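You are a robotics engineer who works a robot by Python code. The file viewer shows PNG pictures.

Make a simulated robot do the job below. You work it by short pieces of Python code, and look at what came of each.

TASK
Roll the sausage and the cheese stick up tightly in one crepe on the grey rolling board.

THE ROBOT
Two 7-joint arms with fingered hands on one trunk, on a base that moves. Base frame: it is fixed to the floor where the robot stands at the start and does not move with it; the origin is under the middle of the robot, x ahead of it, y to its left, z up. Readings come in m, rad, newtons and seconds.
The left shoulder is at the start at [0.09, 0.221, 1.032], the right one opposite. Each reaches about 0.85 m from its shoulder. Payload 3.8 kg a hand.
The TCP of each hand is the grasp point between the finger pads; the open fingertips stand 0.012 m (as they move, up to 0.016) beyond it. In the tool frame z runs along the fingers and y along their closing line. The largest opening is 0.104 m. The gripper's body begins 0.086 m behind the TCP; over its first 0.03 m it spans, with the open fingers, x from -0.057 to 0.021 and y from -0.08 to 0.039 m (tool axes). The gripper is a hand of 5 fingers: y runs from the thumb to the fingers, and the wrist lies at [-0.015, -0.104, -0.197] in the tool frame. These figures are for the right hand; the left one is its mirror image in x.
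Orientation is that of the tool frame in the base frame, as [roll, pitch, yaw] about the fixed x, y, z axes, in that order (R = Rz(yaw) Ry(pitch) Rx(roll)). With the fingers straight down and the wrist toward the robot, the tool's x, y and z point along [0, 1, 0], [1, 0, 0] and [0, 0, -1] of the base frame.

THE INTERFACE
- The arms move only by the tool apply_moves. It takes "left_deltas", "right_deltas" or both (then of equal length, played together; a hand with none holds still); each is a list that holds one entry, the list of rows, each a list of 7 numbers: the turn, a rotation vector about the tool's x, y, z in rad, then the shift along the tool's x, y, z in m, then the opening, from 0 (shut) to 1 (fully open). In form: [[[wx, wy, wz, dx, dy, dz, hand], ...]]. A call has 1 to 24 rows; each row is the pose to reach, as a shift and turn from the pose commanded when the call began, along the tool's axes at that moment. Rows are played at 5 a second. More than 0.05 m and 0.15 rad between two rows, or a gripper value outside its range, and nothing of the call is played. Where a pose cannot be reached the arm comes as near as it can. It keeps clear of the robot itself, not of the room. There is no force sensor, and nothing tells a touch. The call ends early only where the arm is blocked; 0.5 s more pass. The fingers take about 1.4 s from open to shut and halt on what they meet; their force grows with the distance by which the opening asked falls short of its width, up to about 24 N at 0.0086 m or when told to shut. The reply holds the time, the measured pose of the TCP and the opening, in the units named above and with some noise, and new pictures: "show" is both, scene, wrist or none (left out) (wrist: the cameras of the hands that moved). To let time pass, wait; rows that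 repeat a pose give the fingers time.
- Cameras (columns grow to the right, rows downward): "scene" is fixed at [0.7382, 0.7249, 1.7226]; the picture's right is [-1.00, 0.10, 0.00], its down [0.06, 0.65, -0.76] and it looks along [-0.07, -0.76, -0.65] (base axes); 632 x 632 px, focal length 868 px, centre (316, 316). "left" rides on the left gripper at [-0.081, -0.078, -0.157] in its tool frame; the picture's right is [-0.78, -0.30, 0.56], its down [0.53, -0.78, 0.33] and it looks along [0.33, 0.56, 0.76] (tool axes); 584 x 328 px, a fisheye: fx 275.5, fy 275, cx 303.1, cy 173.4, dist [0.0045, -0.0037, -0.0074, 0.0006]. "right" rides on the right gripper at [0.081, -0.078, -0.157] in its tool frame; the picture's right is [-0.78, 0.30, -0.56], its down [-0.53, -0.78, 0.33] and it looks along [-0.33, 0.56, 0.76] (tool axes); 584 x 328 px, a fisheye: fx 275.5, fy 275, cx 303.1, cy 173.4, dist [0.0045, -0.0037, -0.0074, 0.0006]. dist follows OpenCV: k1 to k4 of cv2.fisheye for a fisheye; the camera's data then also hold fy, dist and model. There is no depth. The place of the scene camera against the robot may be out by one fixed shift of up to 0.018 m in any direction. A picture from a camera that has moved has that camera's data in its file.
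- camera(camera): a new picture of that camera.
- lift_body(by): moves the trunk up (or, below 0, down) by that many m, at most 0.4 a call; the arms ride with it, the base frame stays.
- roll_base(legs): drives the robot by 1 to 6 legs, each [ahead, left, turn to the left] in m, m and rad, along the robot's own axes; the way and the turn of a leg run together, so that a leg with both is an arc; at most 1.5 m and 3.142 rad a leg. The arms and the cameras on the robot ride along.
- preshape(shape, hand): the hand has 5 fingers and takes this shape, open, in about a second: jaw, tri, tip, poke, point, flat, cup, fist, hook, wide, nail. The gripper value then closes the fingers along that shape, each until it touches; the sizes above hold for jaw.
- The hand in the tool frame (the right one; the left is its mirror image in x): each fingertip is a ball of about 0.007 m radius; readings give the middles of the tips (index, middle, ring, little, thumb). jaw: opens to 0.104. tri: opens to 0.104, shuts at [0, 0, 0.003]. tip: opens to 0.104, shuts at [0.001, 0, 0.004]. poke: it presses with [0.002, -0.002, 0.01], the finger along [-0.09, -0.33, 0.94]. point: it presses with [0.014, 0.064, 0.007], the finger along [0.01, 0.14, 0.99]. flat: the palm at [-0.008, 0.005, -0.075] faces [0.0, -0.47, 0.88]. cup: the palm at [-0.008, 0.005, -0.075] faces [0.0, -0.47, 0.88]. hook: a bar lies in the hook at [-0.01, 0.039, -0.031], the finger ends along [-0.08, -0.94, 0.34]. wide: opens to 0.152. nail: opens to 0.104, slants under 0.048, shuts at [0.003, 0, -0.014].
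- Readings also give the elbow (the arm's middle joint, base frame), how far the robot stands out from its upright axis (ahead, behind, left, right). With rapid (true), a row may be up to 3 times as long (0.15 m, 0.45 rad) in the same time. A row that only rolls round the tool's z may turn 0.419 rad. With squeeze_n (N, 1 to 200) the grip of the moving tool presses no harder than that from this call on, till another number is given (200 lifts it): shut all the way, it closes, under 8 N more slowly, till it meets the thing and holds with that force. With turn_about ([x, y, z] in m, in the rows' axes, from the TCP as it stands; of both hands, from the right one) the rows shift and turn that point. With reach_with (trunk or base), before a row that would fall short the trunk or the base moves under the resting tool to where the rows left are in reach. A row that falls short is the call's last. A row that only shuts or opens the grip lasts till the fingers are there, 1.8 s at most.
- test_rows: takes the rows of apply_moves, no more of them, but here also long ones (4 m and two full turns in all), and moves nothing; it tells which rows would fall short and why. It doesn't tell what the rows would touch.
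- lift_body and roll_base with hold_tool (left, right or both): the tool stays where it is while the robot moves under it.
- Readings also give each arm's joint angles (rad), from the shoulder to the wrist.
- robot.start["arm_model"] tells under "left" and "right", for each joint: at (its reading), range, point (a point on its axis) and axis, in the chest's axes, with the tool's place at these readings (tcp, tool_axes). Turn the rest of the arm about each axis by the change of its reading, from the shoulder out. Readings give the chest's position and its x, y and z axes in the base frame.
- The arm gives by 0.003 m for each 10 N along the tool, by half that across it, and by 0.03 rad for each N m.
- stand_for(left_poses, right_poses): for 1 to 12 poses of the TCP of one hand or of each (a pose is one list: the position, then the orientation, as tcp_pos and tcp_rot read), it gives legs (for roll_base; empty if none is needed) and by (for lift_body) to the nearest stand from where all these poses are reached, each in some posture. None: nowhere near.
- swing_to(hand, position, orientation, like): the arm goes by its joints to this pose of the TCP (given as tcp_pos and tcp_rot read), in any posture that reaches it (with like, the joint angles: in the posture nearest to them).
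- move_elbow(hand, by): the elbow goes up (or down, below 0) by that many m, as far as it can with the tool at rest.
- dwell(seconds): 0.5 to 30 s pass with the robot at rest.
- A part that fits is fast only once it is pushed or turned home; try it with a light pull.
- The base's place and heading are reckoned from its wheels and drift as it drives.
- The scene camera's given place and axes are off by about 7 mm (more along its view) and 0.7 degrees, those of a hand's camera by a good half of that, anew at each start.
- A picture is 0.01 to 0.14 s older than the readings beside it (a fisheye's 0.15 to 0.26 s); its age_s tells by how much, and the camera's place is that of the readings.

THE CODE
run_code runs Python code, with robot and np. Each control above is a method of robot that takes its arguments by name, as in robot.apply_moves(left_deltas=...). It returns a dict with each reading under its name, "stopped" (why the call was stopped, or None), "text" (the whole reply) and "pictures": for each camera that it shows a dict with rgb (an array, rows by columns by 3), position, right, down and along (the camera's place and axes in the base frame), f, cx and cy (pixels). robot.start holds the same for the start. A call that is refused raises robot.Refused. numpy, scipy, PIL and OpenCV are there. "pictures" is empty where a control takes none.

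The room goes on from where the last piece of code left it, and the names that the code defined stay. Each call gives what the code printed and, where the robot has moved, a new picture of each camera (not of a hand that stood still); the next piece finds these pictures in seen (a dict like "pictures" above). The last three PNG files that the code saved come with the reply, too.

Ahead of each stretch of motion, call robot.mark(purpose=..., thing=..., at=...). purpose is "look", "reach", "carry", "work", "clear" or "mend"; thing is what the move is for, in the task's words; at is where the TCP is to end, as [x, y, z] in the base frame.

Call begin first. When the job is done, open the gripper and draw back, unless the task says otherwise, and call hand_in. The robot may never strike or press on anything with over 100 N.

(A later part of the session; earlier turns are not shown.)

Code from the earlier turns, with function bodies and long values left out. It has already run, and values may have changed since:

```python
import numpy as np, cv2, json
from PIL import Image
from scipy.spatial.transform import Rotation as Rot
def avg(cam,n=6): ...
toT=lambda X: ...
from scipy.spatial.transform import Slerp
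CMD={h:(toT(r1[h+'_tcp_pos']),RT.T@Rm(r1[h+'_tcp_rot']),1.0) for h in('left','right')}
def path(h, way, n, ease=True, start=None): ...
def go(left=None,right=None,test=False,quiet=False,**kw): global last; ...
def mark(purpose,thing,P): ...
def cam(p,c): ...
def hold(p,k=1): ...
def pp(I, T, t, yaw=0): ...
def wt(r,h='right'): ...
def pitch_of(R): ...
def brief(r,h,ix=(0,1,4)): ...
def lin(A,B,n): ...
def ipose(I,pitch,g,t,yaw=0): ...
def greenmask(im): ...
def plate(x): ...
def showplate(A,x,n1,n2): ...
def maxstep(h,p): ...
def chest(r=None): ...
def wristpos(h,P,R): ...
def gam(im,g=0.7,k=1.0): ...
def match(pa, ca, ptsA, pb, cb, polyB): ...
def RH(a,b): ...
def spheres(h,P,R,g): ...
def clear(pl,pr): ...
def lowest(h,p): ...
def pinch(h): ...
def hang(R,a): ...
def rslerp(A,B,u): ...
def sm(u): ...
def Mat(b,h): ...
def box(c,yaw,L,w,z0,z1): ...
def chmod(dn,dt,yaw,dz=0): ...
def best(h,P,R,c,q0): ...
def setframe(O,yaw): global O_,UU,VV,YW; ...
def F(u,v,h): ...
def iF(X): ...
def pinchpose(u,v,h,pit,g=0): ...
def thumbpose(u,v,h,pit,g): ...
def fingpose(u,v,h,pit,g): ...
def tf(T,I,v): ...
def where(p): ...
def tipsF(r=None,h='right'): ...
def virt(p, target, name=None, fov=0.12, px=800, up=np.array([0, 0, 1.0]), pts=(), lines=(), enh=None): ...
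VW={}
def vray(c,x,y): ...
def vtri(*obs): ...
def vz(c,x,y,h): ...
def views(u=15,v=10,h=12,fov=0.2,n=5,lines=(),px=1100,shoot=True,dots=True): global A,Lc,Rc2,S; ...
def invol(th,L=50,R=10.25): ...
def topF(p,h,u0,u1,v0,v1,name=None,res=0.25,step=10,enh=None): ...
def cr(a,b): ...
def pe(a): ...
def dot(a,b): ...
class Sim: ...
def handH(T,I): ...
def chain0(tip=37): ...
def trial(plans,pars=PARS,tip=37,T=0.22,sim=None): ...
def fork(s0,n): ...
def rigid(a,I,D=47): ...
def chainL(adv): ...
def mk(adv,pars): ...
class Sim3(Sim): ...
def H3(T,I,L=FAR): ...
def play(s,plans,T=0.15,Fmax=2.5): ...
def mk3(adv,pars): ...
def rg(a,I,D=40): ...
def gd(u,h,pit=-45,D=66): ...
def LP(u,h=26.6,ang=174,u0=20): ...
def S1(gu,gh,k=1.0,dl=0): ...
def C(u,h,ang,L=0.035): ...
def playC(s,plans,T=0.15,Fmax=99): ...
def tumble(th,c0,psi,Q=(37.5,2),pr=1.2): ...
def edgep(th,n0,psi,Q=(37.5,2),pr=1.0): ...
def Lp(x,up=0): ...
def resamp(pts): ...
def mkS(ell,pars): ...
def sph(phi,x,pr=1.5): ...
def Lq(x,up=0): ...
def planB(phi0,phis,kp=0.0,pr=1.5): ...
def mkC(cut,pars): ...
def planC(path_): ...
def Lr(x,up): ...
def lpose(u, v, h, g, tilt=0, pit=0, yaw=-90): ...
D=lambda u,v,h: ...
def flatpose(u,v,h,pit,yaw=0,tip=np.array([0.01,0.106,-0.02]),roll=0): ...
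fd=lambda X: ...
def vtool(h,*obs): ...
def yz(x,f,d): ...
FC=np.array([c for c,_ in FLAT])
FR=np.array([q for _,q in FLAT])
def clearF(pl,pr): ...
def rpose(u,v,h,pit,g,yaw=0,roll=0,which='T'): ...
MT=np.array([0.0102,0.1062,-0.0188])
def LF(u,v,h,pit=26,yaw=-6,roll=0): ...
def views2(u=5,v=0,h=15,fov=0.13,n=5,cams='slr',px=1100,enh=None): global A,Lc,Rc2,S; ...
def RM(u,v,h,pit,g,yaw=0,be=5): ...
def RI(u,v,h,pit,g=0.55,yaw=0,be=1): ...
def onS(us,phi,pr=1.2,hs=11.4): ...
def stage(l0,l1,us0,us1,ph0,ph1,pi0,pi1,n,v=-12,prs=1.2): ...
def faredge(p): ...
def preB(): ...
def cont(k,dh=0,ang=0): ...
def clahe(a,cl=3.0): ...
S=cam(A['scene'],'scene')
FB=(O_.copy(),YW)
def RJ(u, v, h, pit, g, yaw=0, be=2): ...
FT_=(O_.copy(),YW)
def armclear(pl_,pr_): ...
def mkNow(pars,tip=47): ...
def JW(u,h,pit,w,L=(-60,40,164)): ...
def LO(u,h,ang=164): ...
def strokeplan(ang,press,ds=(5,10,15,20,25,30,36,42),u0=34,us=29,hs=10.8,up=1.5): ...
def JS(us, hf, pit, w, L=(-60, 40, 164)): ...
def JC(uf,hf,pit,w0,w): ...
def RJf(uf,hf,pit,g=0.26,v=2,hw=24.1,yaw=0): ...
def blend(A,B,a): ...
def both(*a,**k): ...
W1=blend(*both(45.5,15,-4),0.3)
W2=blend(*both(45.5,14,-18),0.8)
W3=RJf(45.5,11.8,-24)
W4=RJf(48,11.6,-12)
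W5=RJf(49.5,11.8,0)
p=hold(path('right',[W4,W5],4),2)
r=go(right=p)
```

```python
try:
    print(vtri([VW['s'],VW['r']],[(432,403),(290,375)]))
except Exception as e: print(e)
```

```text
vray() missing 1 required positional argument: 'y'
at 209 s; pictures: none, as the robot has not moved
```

```python
print(vtri(('s',432,403),('r',290,375)))
print(vtri(('s',470,510),('r',272,510)))
print(MT, FC.shape); 
for pit in (17,21,26):
    P,R,g=LF(34,-6,26,pit); print(pit,[list(iF(P+R@c)) for c in FC[:4]])
print(np.round(np.c_[FC,FR]*1000))
```

```text
(array([46.2, 30.5, 27.3]), [0.5, 0.5])
(array([37. , 41.9, 15.8]), [0.2, 0.2])
[ 0.0102  0.1062 -0.0188] (53, 3)
17 [[np.float64(20.5), np.float64(-26.9), np.float64(27.8)], [np.float64(10.6), np.float64(-26.4), np.float64(31.3)], [np.float64(0.6), np.float64(-25.8), np.float64(34.7)], [np.float64(-9.4), np.float64(-25.3), np.float64(38.2)]]
21 [[np.float64(20.4), np.float64(-26.9), np.float64(27.0)], [np.float64(10.2), np.float64(-26.3), np.float64(29.8)], [np.float64(0.0), np.float64(-25.8), np.float64(32.5)], [np.float64(-10.1), np.float64(-25.2), np.float64(35.3)]]
26 [[np.float64(20.4), np.float64(-26.9), np.float64(26.0)], [np.float64(10.0), np.float64(-26.3), np.float64(27.9)], [np.float64(-0.4), np.float64(-25.7), np.float64(29.7)], [np.float64(-10.8), np.float64(-25.1), np.float64(31.6)]]
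[[ -12.   96.  -24.    7.]
 [ -12.   87.  -30.    8.]
 [ -13.   79.  -36.    8.]
 [ -14.   70.  -42.    8.]
 [ -14.   62.  -49.    9.]
 [ -14.   53.  -55.   10.]
 [ -15.   45.  -61.   10.]
 [ -16.   36.  -67.   10.]
 [ -16.   28.  -74.   11.]
 [  10.  106.  -19.    7.]
 [  10.   97.  -25.    8.]
 [   9.   87.  -32.    8.]
 [   9.   78.  -39.    8.]
 [   9.   69.  -45.    9.]
 [   8.   59.  -52.   10.]
 [   8.   50.  -58.   10.]
 [   7.   41.  -65.   10.]
 [   7.   31.  -72.   11.]
 [  34.   98.  -24.    7.]
 [  33.   89.  -30.    8.]
 [  33.   80.  -36.    8.]
 [  32.   71.  -43.    8.]
 [  31.   62.  -49.    9.]
 [  31.   53.  -55.   10.]
 [  30.   45.  -61.   10.]
 [  30.   36.  -68.   10.]
 [  29.   27.  -74.   11.]
 [  54.   73.  -33.    7.]
 [  53.   66.  -38.    8.]
 [  53.   59.  -44.    8.]
 [  52.   53.  -50.    8.]
 [  52.   46.  -55.    9.]
 [  51.   39.  -61.   10.]
 [  51.   32.  -67.   10.]
 [  50.   26.  -73.   10.]
 [  50.   19.  -78.   11.]
 [ -41.   56.  -46.    8.]
 [ -38.   42.  -54.   10.]
 [ -35.   28.  -62.   12.]
 [ -32.   14.  -70.   14.]
 [ -28.   -1.  -78.   15.]
 [ -25.  -15.  -87.   17.]
 [ -22.  -29.  -95.   19.]
 [  -5.   12.  -86.   19.]
 [  -5.   -8. -103.   19.]
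 [  -5.  -27. -119.   19.]
 [  35.   12.  -86.   19.]
 [  35.   -8. -103.   19.]
 [  35.  -27. -119.   19.]
 [  15.  -66. -148.   42.]
 [  15. -104. -197.   55.]
 [ -81.  -82. -165.   28.]
 [ -45.  -85. -170.   15.]]
at 209 s; pictures: none, as the robot has not moved
```

```python
A={k:avg(k,10) for k in ('scene','right')}
S=cam(A['scene'],'scene');Rc2=cam(A['right'],'right')
for c,p_,f_ in (('s',S,'a.png'),('r',Rc2,'b.png')):
    a,VW[c]=virt(p_,F(30,35,12),None,fov=0.13,px=1200)
    lab=cv2.cvtColor(a.astype(np.uint8),cv2.COLOR_RGB2LAB); lab[...,0]=cv2.createCLAHE(3.0,(4,4)).apply(lab[...,0]); Image.fromarray(cv2.cvtColor(lab,cv2.COLOR_LAB2RGB)).save(f_)
print(iF(toT(np.array(S['position']))),iF(toT(np.array(Rc2['position']))))
```

```text
[-192.4  872.5  889.8] [-49.6  70.9 175.5]
at 209 s; pictures: a.png, b.png
```

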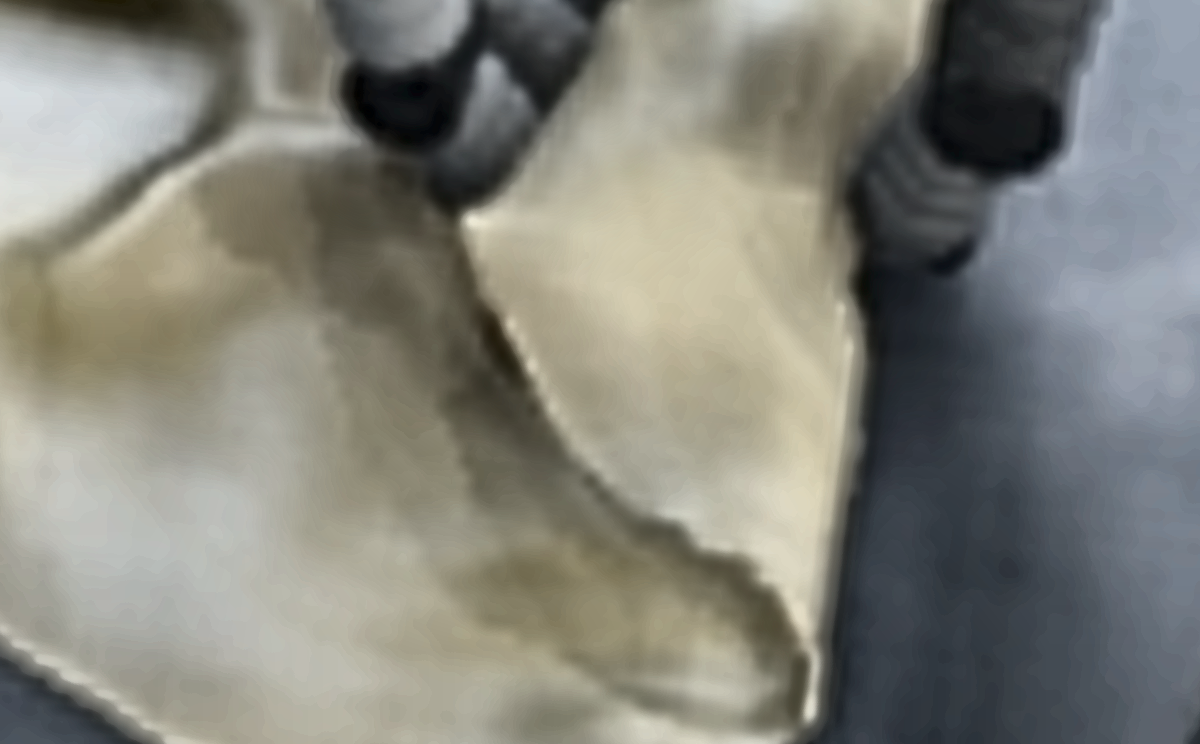

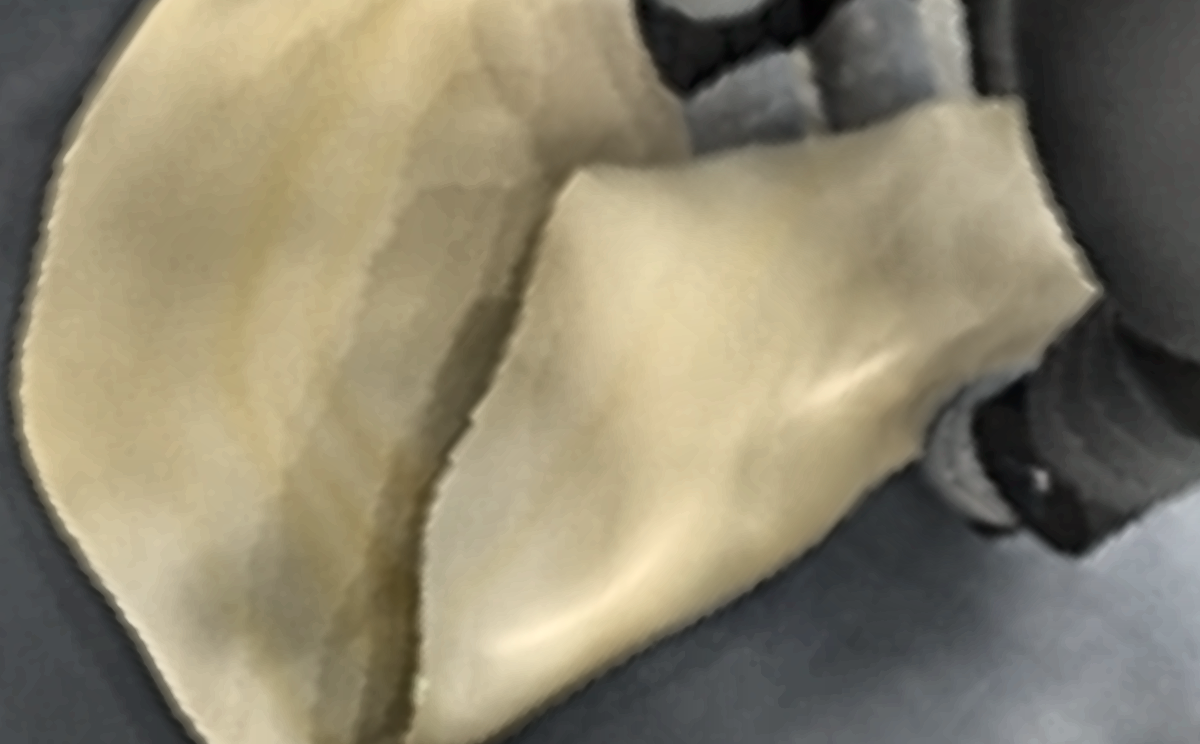

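```python
es=np.array([(465,215),(480,285),(520,360),(560,435),(610,495),(680,525),(750,560),(795,625),(818,670)],float)
er=np.array([(578,170),(545,230),(520,310),(480,410),(440,480),(425,560),(420,680),(410,740)],float)
def dens(e,n=200):
    d=np.r_[0,np.cumsum(np.linalg.norm(np.diff(e,axis=0),axis=1))];s_=np.linspace(0,d[-1],n);return np.c_[np.interp(s_,d,e[:,0]),np.interp(s_,d,e[:,1])]
ds_=dens(es)
for q in er:
    res=[vtri(('s',*a),('r',*q)) for a in ds_]; i=int(np.argmin([x[1][0] for x in res])); print(q,ds_[i].round(),res[i])
print('check with fingertip: thumb',[vz('s',915,200,12.2),vz('r',985,455,12.2)])
```

```text
[578. 170.] [466. 221.] (array([46.1, 30.3, 26.3]), [0.1, 0.1])
[545. 230.] [481. 286.] (array([43.1, 35.5, 22.2]), [0.1, 0.1])
[520. 310.] [519. 358.] (array([37.4, 41. , 18. ]), [0.0, 0.0])
[480. 410.] [568. 445.] (array([29.8, 49. , 14.6]), [0.0, 0.0])
[440. 480.] [607. 492.] (array([23.6, 55.9, 15.8]), [0.1, 0.1])
[425. 560.] [676. 523.] (array([14.9, 60.7, 18.3]), [0.0, 0.0])
[420. 680.] [763. 579.] (array([ 4. , 65.6, 17.5]), [0.0, 0.0])
[410. 740.] [794. 624.] (array([-0.2, 68.5, 14.7]), [0.0, 0.0])
check with fingertip: thumb [array([ 3.3,  0.6, 12.2]), array([ 4.2,  2.1, 12.2])]
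at 209 s; pictures: none, as the robot has not moved
```

```python
def RG(uf,hf,pit,g,v=2):   # right hand by the middle of index/middle tips
    return RJf(uf,hf,pit,g,v,hw=7+52*g)
for ro in (-3,0,3):
    P,R,g=LF(34,-4,26,17,-4,ro); print(ro,[list(map(float,iF(P+R@FC[i]))) for i in (0,10,18,27,36)])
print(iF(CMD['left'][0]+CMD['left'][1]@MT), pitch_of(CMD['left'][1]))
US=31.5
def LB(d,press=3.5,ph0=-20,us=None,v=-4,pit=17,yaw=-4,roll=0,up=0.0):
    us=US if us is None else us; a0=np.radians(16); ph=np.radians(ph0)+0.0621*d; e=0
    if ph>a0: e=(ph-a0)/0.0621; ph=a0
    rr=17.75-press
    return LF(us+d+17.75*np.sin(ph)+1.1*e*np.cos(a0),v,11.4+17.75*np.cos(ph)-press-1.1*e*np.sin(a0)+up,pit,yaw,roll)
pr=[(CMD['right'][0],CMD['right'][1],0.36)]+[RG(*a) for a in ((52,12.3,-2,0.43),(52,12.6,-8,0.5),(51.8,13,-16,0.57),(51.5,13,-24,0.63),(51.3,13,-32,0.68),(51.3,13,-39,0.7),(51.3,13,-44,0.7),(51.3,13,-46,0.7))]
pl=[CMD['left']]*4+path('left',[LF(0,-3,40,18,-4),LF(20,-4,36,17,-4),LB(0)],9)
pr=hold(pr,len(pl)-len(pr))
for a,b in zip(pl,pr): print(iF(a[0]+a[1]@MT),where(b),clearF(a,b))
print(armclear(pl[-1],pr[-1]))
t=go(left=pl,right=pr,test=True)
```

```text
-3 [[21.3, -25.2, 29.0], [23.1, -3.5, 29.6], [26.1, 20.2, 26.9], [1.1, 41.8, 27.3], [-25.4, -50.8, 40.1]]
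0 [[21.3, -25.4, 27.8], [23.1, -3.6, 29.6], [26.1, 20.1, 28.1], [1.1, 41.7, 29.5], [-25.4, -51.5, 37.4]]
3 [[21.3, -25.4, 26.6], [23.1, -3.8, 29.6], [26.1, 20.0, 29.3], [1.1, 41.5, 31.8], [-25.5, -52.0, 34.7]]
[-62.   2.  46.] 17.0
[-62.   2.  46.] (array([-0.8,  2. , 12.3]), array([51.1,  2. , 11.4]), np.float64(-0.0), 0.36) (0.0245, 9, 18)
[-62.   2.  46.] (array([-7.2,  2. , 14.9]), array([52. ,  2. , 11.9]), np.float64(-2.0), 0.43) (0.023, 9, 18)
[-62.   2.  46.] (array([-13.8,   2. ,  22.3]), array([51.9,  2. , 12.2]), np.float64(-8.0), 0.5) (0.0255, 9, 17)
[-62.   2.  46.] (array([-19. ,   2. ,  33.8]), array([51.7,  2. , 12.6]), np.float64(-16.0), 0.57) (0.0237, 9, 17)
[-56.6   1.2  45.5] (array([-21.4,   2. ,  46. ]), array([51.3,  2. , 12.6]), np.float64(-24.0), 0.63) (0.02, 9, 16)
[-47.7   0.2  44.6] (array([-20.7,   2. ,  58.6]), array([51.1,  2. , 12.7]), np.float64(-32.0), 0.68) (0.0157, 9, 16)
[-36.1  -1.   43.5] (array([-16.2,   2. ,  68.3]), array([51. ,  2. , 12.7]), np.float64(-39.0), 0.7) (0.0174, 9, 16)
[-22.6  -1.9  42.2] (array([-11.2,   2. ,  74. ]), array([51. ,  2. , 12.7]), np.float64(-44.0), 0.7) (0.0197, 9, 16)
[-8.5 -2.7 40.8] (array([-9. ,  2. , 76.1]), array([51. ,  2. , 12.7]), np.float64(-46.0), 0.7) (0.019, 10, 16)
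[ 5.8 -3.4 39. ] (array([-9. ,  2. , 76.1]), array([51. ,  2. , 12.7]), np.float64(-46.0), 0.7) (0.0161, 11, 16)
[18.5 -4.  36.6] (array([-9. ,  2. , 76.1]), array([51. ,  2. , 12.7]), np.float64(-46.0), 0.7) (0.0139, 12, 16)
[23.6 -4.1 31.1] (array([-9. ,  2. , 76.1]), array([51. ,  2. , 12.7]), np.float64(-46.0), 0.7) (0.0166, 13, 16)
[25.4 -4.  24.6] (array([-9. ,  2. , 76.1]), array([51. ,  2. , 12.7]), np.float64(-46.0), 0.7) (0.0159, 9, 0)
(0.016, (np.int64(21), np.int64(12)), array([0.47, 0.32, 0.97]), array([ 0.65, -0.19,  1.15]))
every row is in reach
left fingertips at the last pose, as now bent (base frame): [[0.807, -0.217, 0.859], [0.822, -0.197, 0.857], [0.819, -0.173, 0.86], [0.797, -0.147, 0.859], [0.757, -0.235, 0.868]]
right fingertips at the last pose, as now bent (base frame): [[0.835, -0.187, 0.858], [0.831, -0.204, 0.858], [0.828, -0.221, 0.862], [0.835, -0.237, 0.87], [0.803, -0.188, 0.891]]
at 209 s; pictures: scene
```

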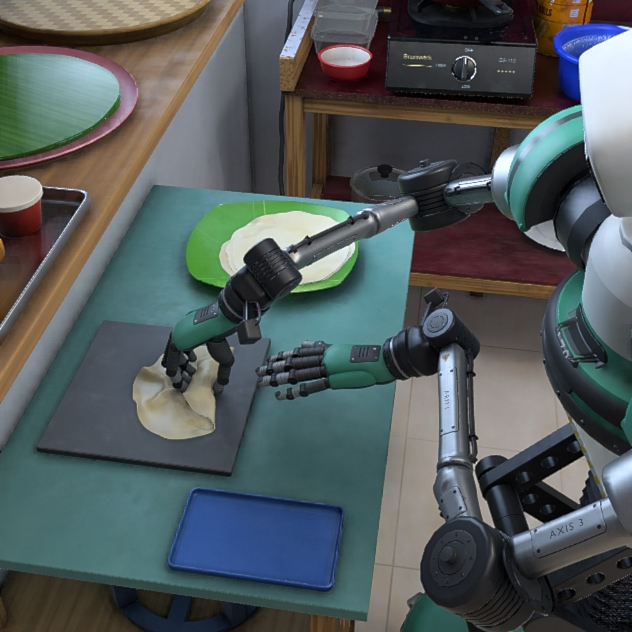

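```python
KW=dict(ph0=-15,roll=-2)
pl=[CMD['left']]*4+path('left',[LF(0,-3,40,18,-4,-1),LF(21,-4,36,17,-4,-2),LB(0,**KW)],9)
pl=hold(pl,2); pr=hold(pr,len(pl)-len(pr))
mark('reach','crepe roll (left fingers on top, right fingertips as a guide)',pl[-1][0])
r=go(left=pl,right=pr,squeeze_n=4)
print(tipsF(r,'right'));print(tipsF(r,'left'))
views2(38,-5,12,fov=0.14,cams='slr')
```

```text
left TCP [ 0.7522 -0.0044  0.808 ] err mm [ 2.9 -1.2  1.9] rot err [-0.002 -0.002  0.007] gap 0.0 q [0.949, -0.105, -1.511, 1.459, -0.094, -1.347, 1.407] elbow [0.48 0.32 0.97]
   tips [[-0.0112, 0.0975, -0.0254], [0.0096, 0.1068, -0.0196], [0.0327, 0.1, -0.0264], [0.055, 0.0729, -0.033], [-0.0423, 0.0574, -0.0466]]
right TCP [0.8435 0.015  0.8767] err mm [ 1.7 -0.9  0. ] rot err [0.002 0.002 0.001] gap 0.0719 q [1.157, 0.504, -0.784, 1.084, 1.025, -1.869, 0.55] elbow [ 0.63 -0.16  1.05]
   tips [[0.0057, 0.0431, 0.0038], [-0.0112, 0.0423, 0.0049], [-0.0274, 0.044, 0.0015], [-0.042, 0.0444, -0.013], [-0.0005, -0.0442, 0.0031]]
t 213.2 stopped None chest [0.2884, 0.0316, 1.1707]
real s 18.6
[[52.9, 6.7, 13.5], [51.2, -10.1, 12.8], [54.4, -26.4, 13.6], [64.8, -41.5, 22.9], [-7.3, 0.3, 76.7]]
[[18.0, -25.2, 31.6], [29.8, -5.2, 28.1], [22.8, 18.5, 31.7], [-3.6, 42.4, 29.2], [-28.5, -53.1, 41.2]]
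at 213 s; pictures: scene, right, left, a.png, b.png, c.png
```

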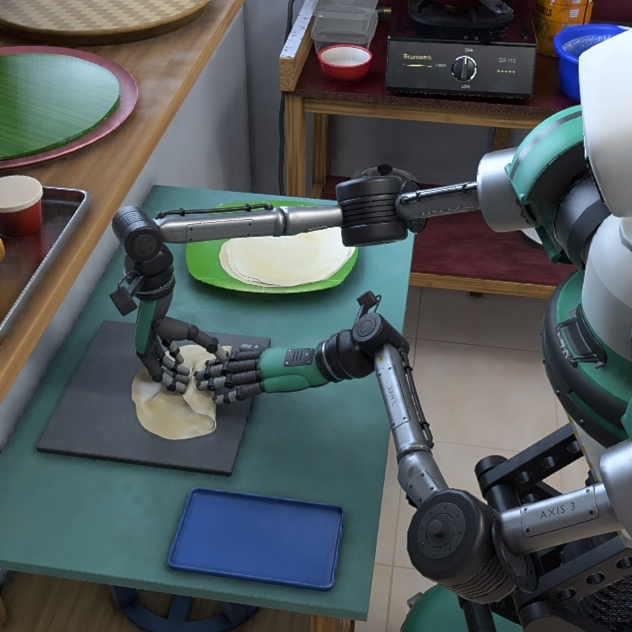

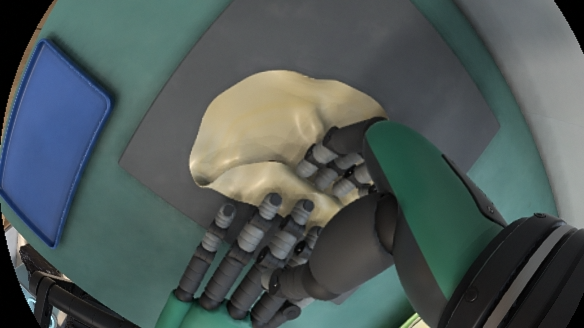

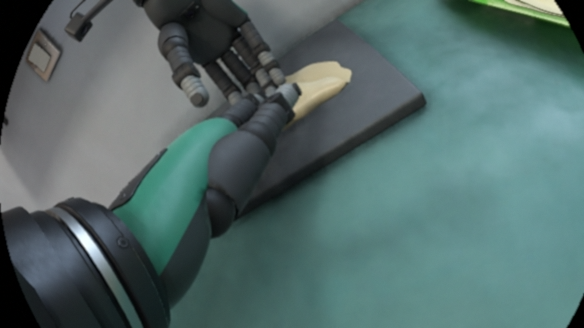

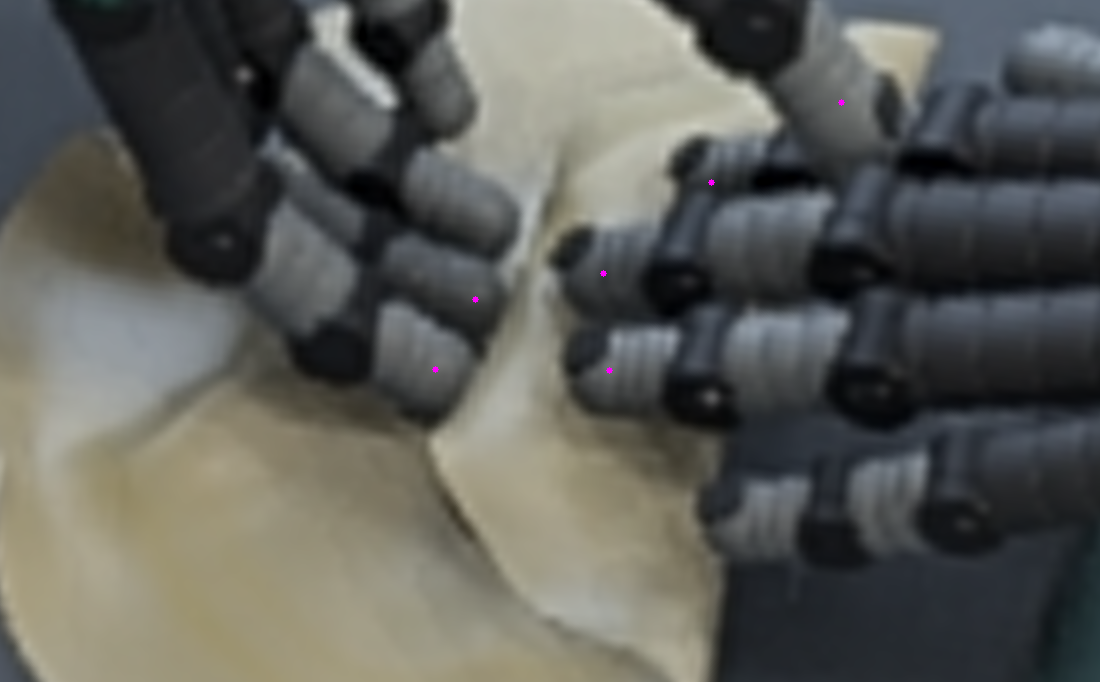

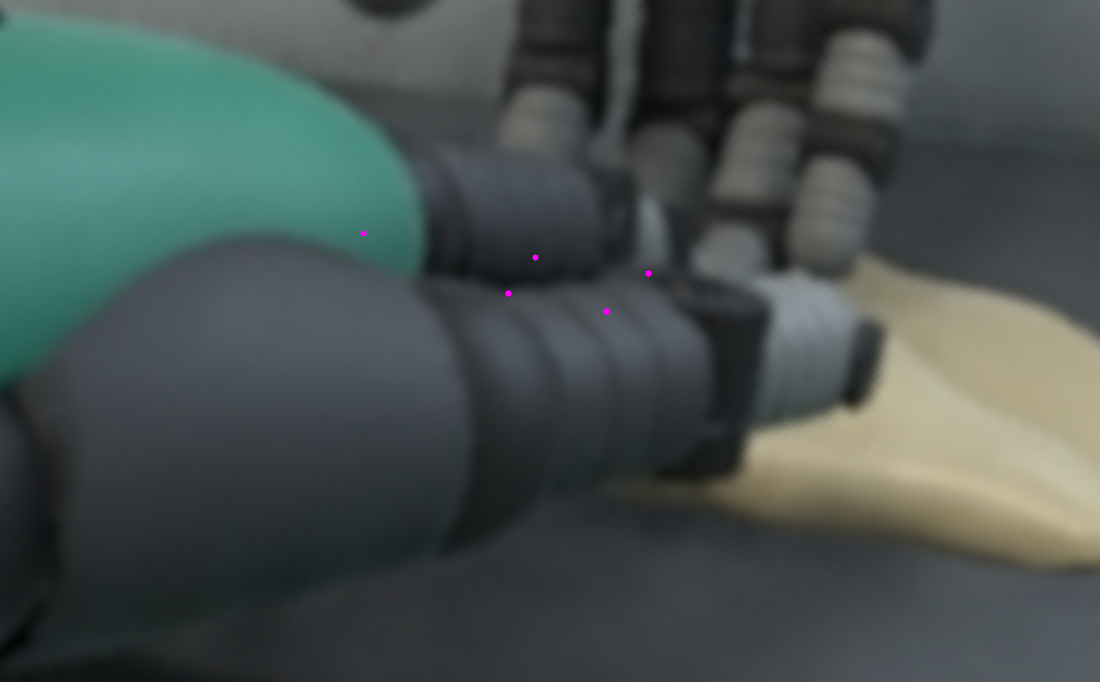

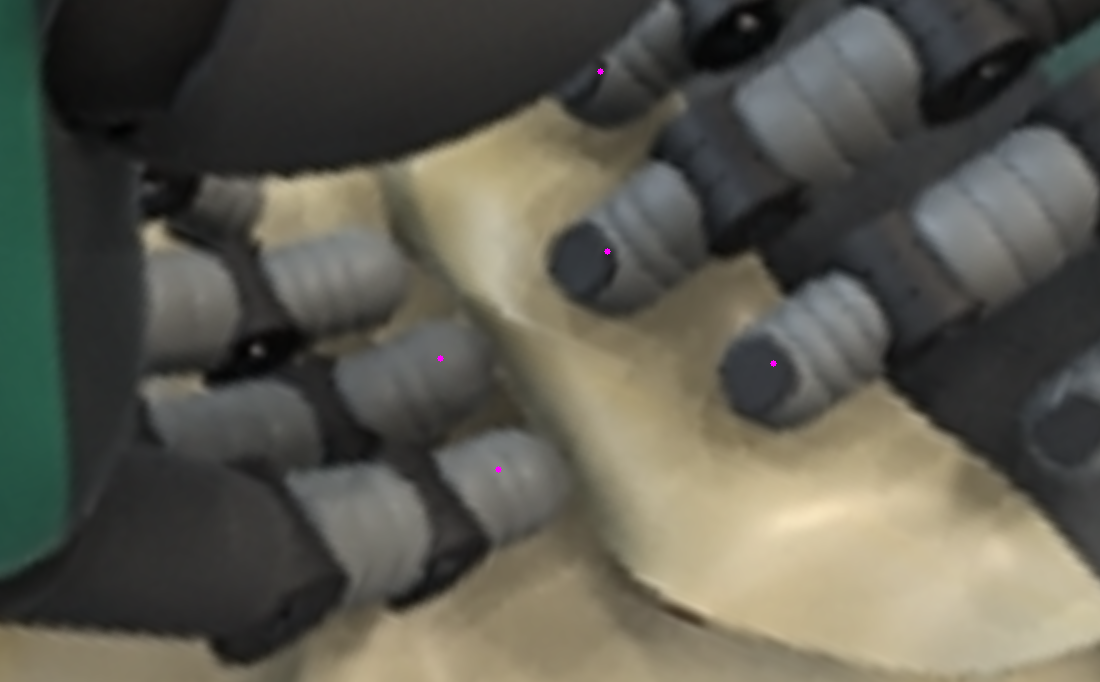

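```python
dsq=(1.5,4,7,10,12,13)
pl=[LB(d,press=4,up=max(0,d-7)*0.15,**KW) for d in dsq]
pr=[RG(51.3+d+max(0,d-8)*0.5,13.3,-46,0.7) for d in dsq]
pl=hold(pl,2);pr=hold(pr,2)
for a,b in zip(pl,pr): print(iF(a[0]+a[1]@MT),where(b)[1],clearF(a,b))
t=go(left=pl,right=pr,test=True)
if 'every row is in reach' in t['text']:
    mark('work','crepe roll (roll it onto the flap)',pl[-1][0])
    r=go(left=pl,right=pr)
    print(tipsF(r,'right'));print(tipsF(r,'left'))
    views2(50,-5,12,fov=0.14,cams='slr')
```

```text
[30.  -4.  24.9] [52.5  2.  13. ] (0.0133, 9, 0)
[35.3 -4.  25.1] [55.  2. 13.] (0.0112, 9, 0)
[41.6 -4.  24.9] [58.  2. 13.] (0.0087, 9, 0)
[47.8 -4.  24.5] [62.  2. 13.] (0.007, 9, 0)
[51.9 -4.  24.2] [65.  2. 13.] (0.0061, 9, 0)
[53.9 -4.  24.1] [66.5  2.  13. ] (0.0056, 9, 0)
[53.9 -4.  24.1] [66.5  2.  13. ] (0.0056, 9, 0)
[53.9 -4.  24.1] [66.5  2.  13. ] (0.0056, 9, 0)
every row is in reach
left fingertips at the last pose, as now bent (base frame): [[0.835, -0.221, 0.859], [0.851, -0.202, 0.856], [0.848, -0.177, 0.859], [0.825, -0.151, 0.857], [0.785, -0.239, 0.87]]
right fingertips at the last pose, as now bent (base frame): [[0.864, -0.192, 0.843], [0.861, -0.209, 0.843], [0.86, -0.226, 0.844], [0.868, -0.242, 0.853], [0.804, -0.188, 0.907]]
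left TCP [ 0.7791 -0.001   0.8073] err mm [ 2.8 -0.2  2.2] rot err [-0.005 -0.006  0.007] gap 0.0 q [1.026, -0.131, -1.539, 1.358, -0.023, -1.278, 1.435] elbow [0.49 0.32 0.99]
   tips [[-0.0112, 0.0975, -0.0254], [0.0098, 0.1058, -0.0189], [0.0327, 0.1, -0.0264], [0.055, 0.0729, -0.033], [-0.0423, 0.0574, -0.0466]]
right TCP [0.858  0.0167 0.8762] err mm [ 0.8 -0.6 -0.8] rot err [ 0.002 -0.002 -0.002] gap 0.072 q [1.208, 0.457, -0.799, 0.958, 1.004, -1.843, 0.492] elbow [ 0.64 -0.15  1.06]
   tips [[0.0058, 0.044, 0.0034], [-0.0112, 0.0423, 0.0049], [-0.0274, 0.044, 0.0015], [-0.042, 0.0444, -0.013], [-0.0005, -0.0442, 0.0031]]
t 214.8 stopped None chest [0.2881, 0.0317, 1.1714]
real s 10.6
[[68.6, 7.1, 12.7], [65.9, -9.9, 12.4], [69.1, -26.2, 13.2], [79.4, -41.3, 22.6], [7.3, 0.8, 76.0]]
[[44.8, -24.0, 31.3], [56.0, -3.8, 26.7], [49.7, 19.7, 31.2], [23.3, 43.6, 28.6], [-1.6, -51.9, 40.8]]
at 215 s; pictures: scene, right, left, a.png, b.png, c.png
```

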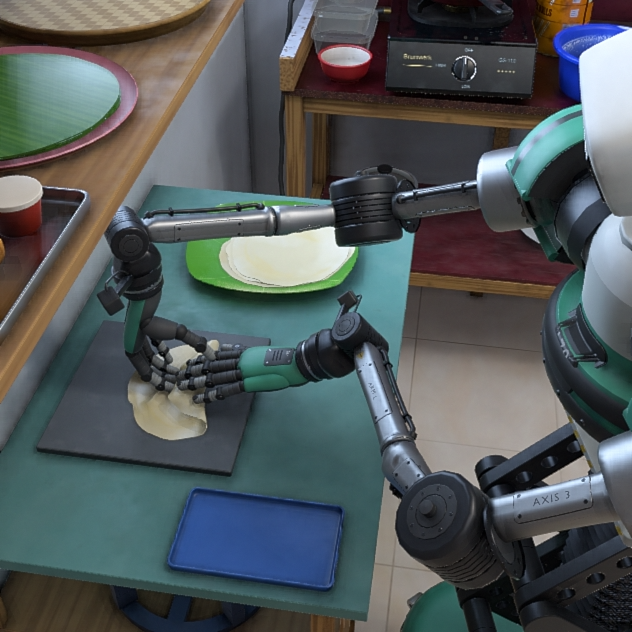

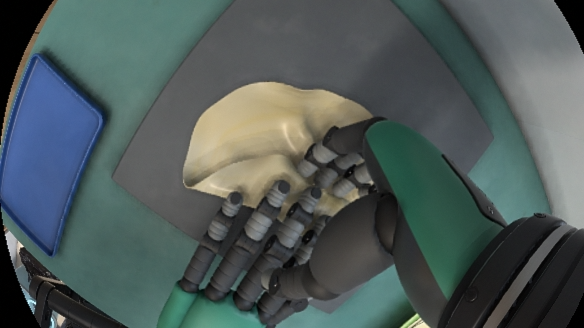

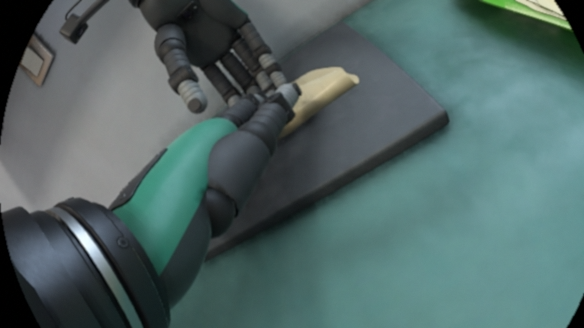

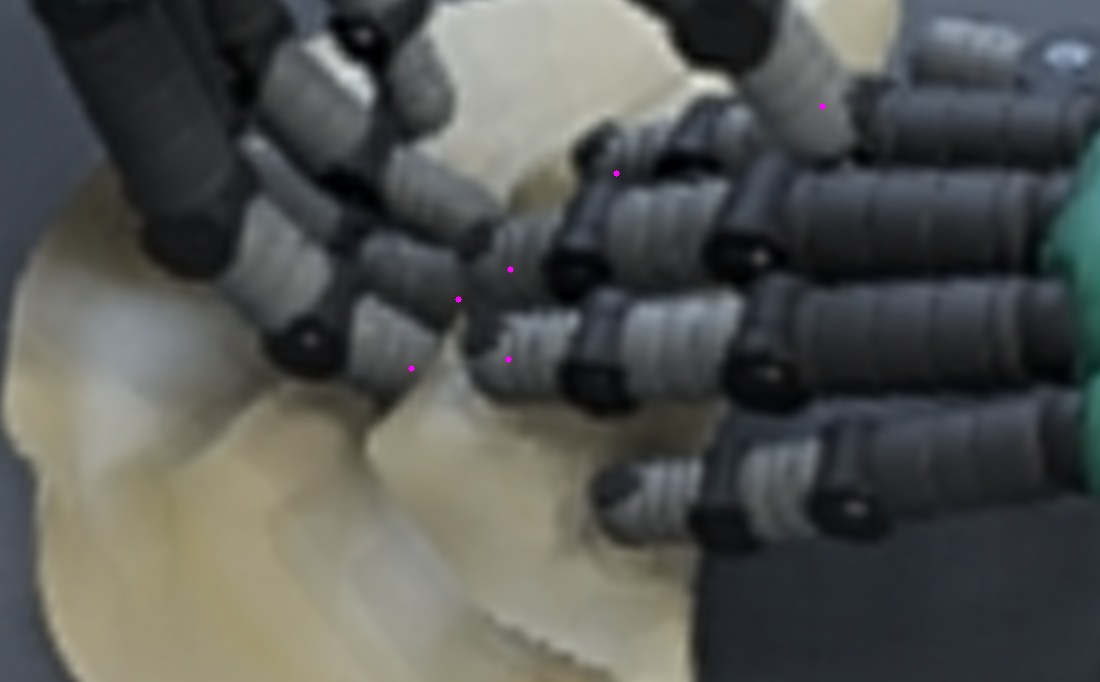

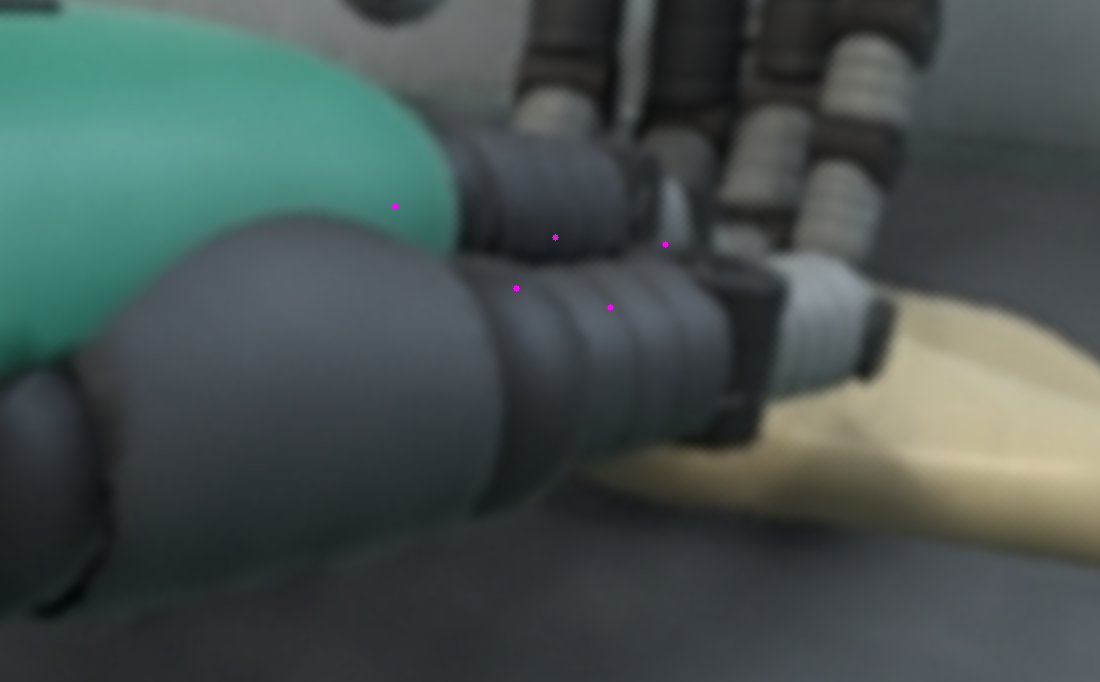

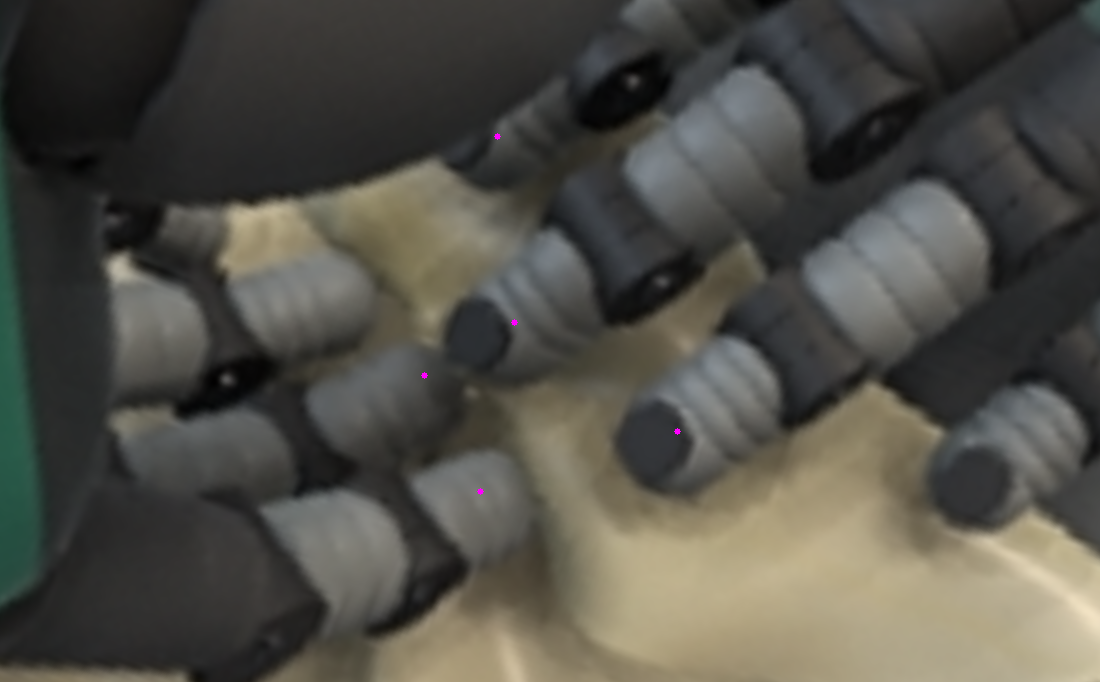

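```python
topF(S,3,-30,170,-130,130,'a.png',res=0.25,step=20)
a,VW['r']=virt(Rc2,F(55,10,8),None,fov=0.12,px=1200); Image.fromarray(clahe(a.astype(np.uint8))).save('b.png')
a,VW['s']=virt(S,F(55,10,8),None,fov=0.14,px=1200); Image.fromarray(clahe(a.astype(np.uint8))).save('c.png')
print(iF(toT(np.array(Rc2['position']))))
```

```text
[103.1  72.4 212.3]
at 215 s; pictures: a.png, b.png, c.png
```

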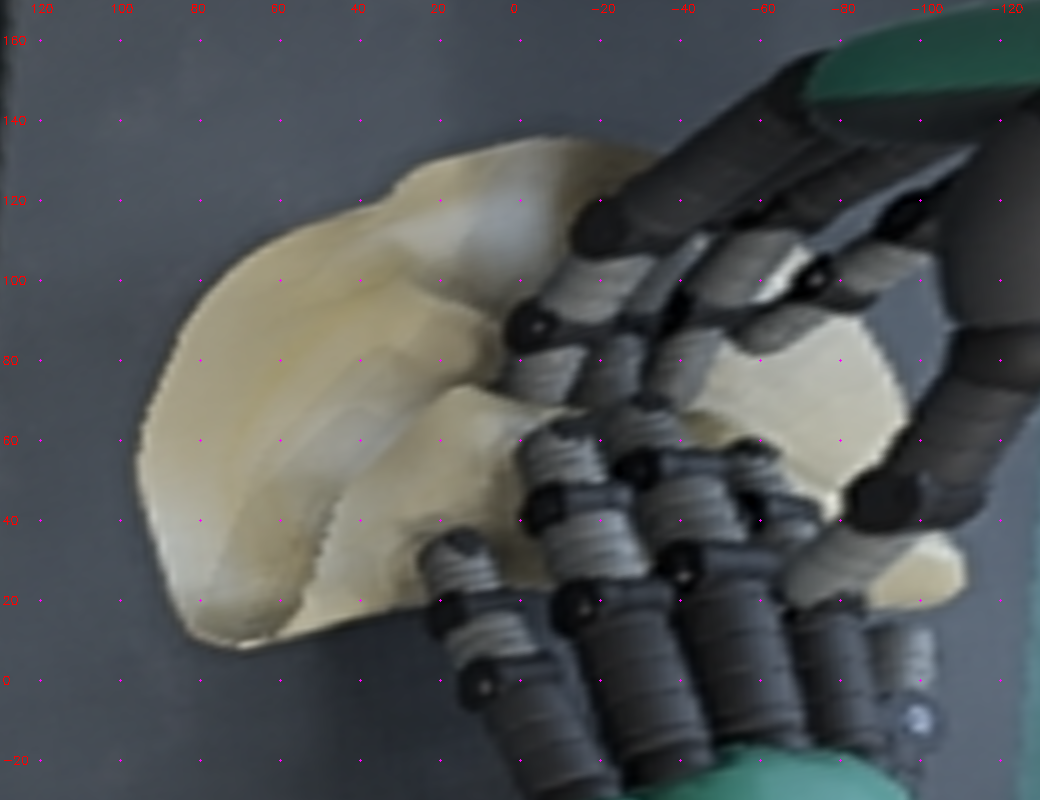

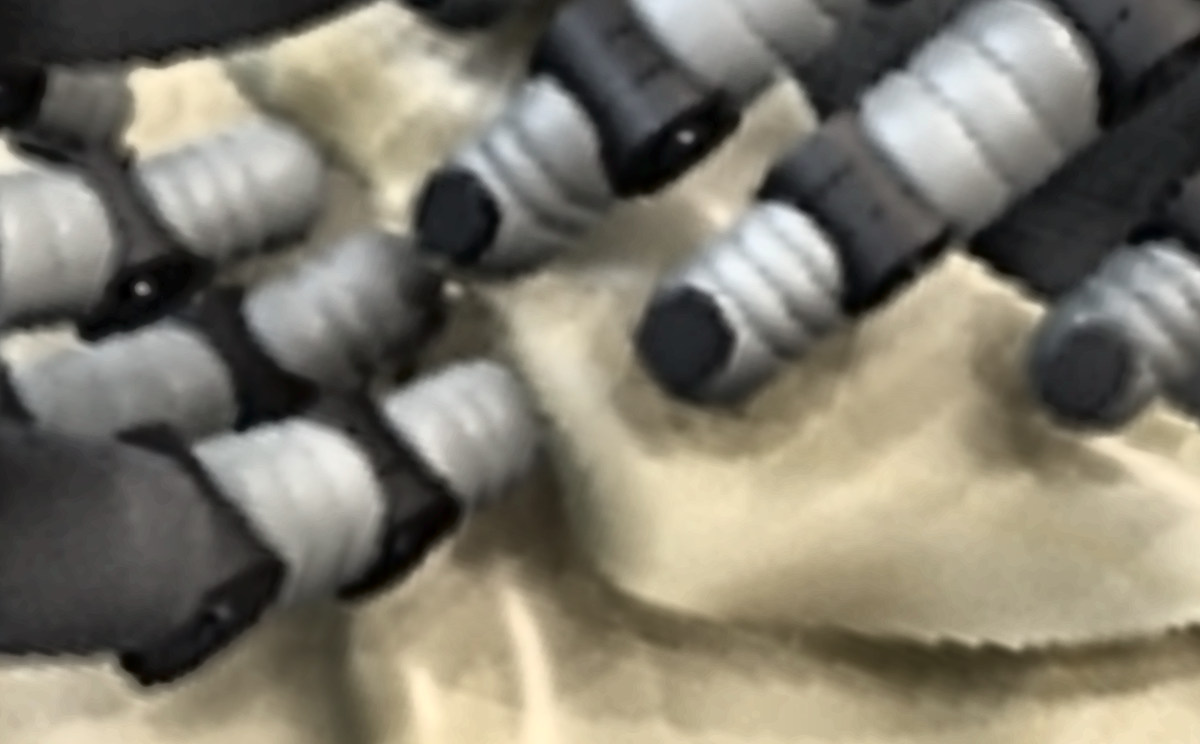

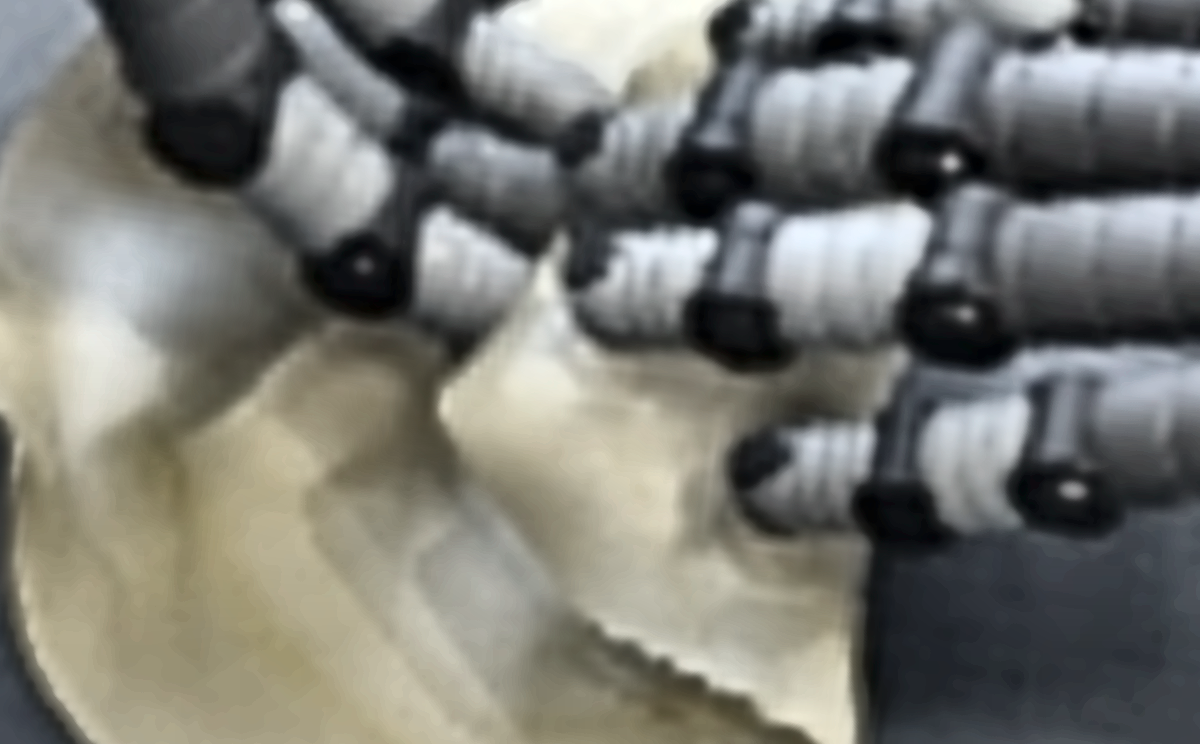

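```python
def ltip(p=None): p=p or CMD['left']; return iF(p[0]+p[1]@MT)
def LS(u0,h0,dd,up=0,v=-4,pit=17,yaw=-4,roll=-2): return LF(u0+2.06*dd,v,h0-0.303*dd+up,pit,yaw,roll)
u0,_,h0=ltip(); 
dsq=(0,1,3.5,7,10.5,13.5,15.5,16)
pl=[LS(u0,h0,d,up=-min(d,4)*0.2) for d in dsq]
pr=path('right',[RG(78,22,-44,0.68),RG(95,42,-37,0.64),RG(108,62,-30,0.6)],8,ease=False)
pl=hold(pl,2);pr=hold(pr,2)
for a,b in zip(pl,pr): print(ltip(a),where(b)[:2],clearF(a,b))
t=go(left=pl,right=pr,test=True)
if 'every row is in reach' in t['text']:
    mark('work','crepe roll (roll it forward)',pl[-1][0])
    r=go(left=pl,right=pr)
    print(tipsF(r,'left'))
    views2(65,-5,12,fov=0.17,cams='rs')
    topF(S,3,-10,180,-130,130,'c.png',res=0.25,step=20)
```

```text
[53.9 -4.  24.1] (array([16.4,  2. , 81.2]), array([77.1,  2. , 21.1])) (0.0116, 9, 0)
[56.  -4.  23.6] (array([21.7,  2. , 84.6]), array([83.4,  2. , 27.5])) (0.0157, 9, 0)
[61.1 -4.  22.3] (array([25.5,  2. , 87.3]), array([88.3,  2. , 33.1])) (0.0171, 9, 0)
[68.3 -4.  21.2] (array([28.7,  2. , 89.7]), array([92.5,  2. , 38.6])) (0.0177, 9, 0)
[75.5 -4.  20.1] (array([32.1,  2. , 92.5]), array([96.7,  2. , 44.3])) (0.0199, 9, 0)
[81.7 -4.  19.2] (array([35.5,  2. , 95.3]), array([100.7,   2. ,  50.1])) (0.0238, 9, 0)
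[85.8 -4.  18.6] (array([38.7,  2. , 98.1]), array([104.4,   2. ,  55.9])) (0.0289, 9, 0)
[86.9 -4.  18.5] (array([ 41.7,   2. , 100.9]), array([107.8,   2. ,  61.7])) (0.0351, 9, 0)
[86.9 -4.  18.5] (array([ 41.7,   2. , 100.9]), array([107.8,   2. ,  61.7])) (0.0351, 9, 0)
[86.9 -4.  18.5] (array([ 41.7,   2. , 100.9]), array([107.8,   2. ,  61.7])) (0.0351, 9, 0)
every row is in reach
left fingertips at the last pose, as now bent (base frame): [[0.868, -0.226, 0.853], [0.883, -0.207, 0.849], [0.88, -0.182, 0.853], [0.858, -0.156, 0.851], [0.818, -0.244, 0.864]]
right fingertips at the last pose, as now bent (base frame): [[0.91, -0.2, 0.889], [0.906, -0.216, 0.889], [0.905, -0.233, 0.89], [0.91, -0.249, 0.902], [0.834, -0.193, 0.934]]
left TCP [0.8129 0.0021 0.801 ] err mm [3.9 0.1 1.5] rot err [-0.004 -0.002  0.006] gap 0.0 q [1.044, -0.178, -1.508, 1.206, -0.005, -1.175, 1.403] elbow [0.49 0.31 1.  ]
   tips [[-0.0115, 0.0988, -0.0295], [0.0098, 0.1058, -0.0189], [0.0327, 0.1, -0.0264], [0.0545, 0.0745, -0.034], [-0.0423, 0.0574, -0.0466]]
right TCP [0.8959 0.0196 0.9148] err mm [ 1.4 -1.   0.5] rot err [ 0.004  0.001 -0.001] gap 0.0624 q [1.204, 0.539, -0.768, 1.169, 0.923, -1.73, 0.552] elbow [ 0.63 -0.17  1.06]
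   tips [[0.0053, 0.0387, 0.0042], [-0.0107, 0.0379, 0.0049], [-0.0267, 0.0387, 0.0011], [-0.0411, 0.037, -0.0114], [0.0, -0.0391, 0.003]]
t 217.5 stopped None chest [0.2883, 0.0317, 1.1713]
real s 18.4
[[79.1, -24.2, 29.0], [90.2, -3.9, 20.1], [83.9, 19.7, 24.6], [58.8, 43.1, 23.5], [32.6, -51.9, 34.3]]
at 218 s; pictures: scene, right, left, a.png, b.png, c.png
```

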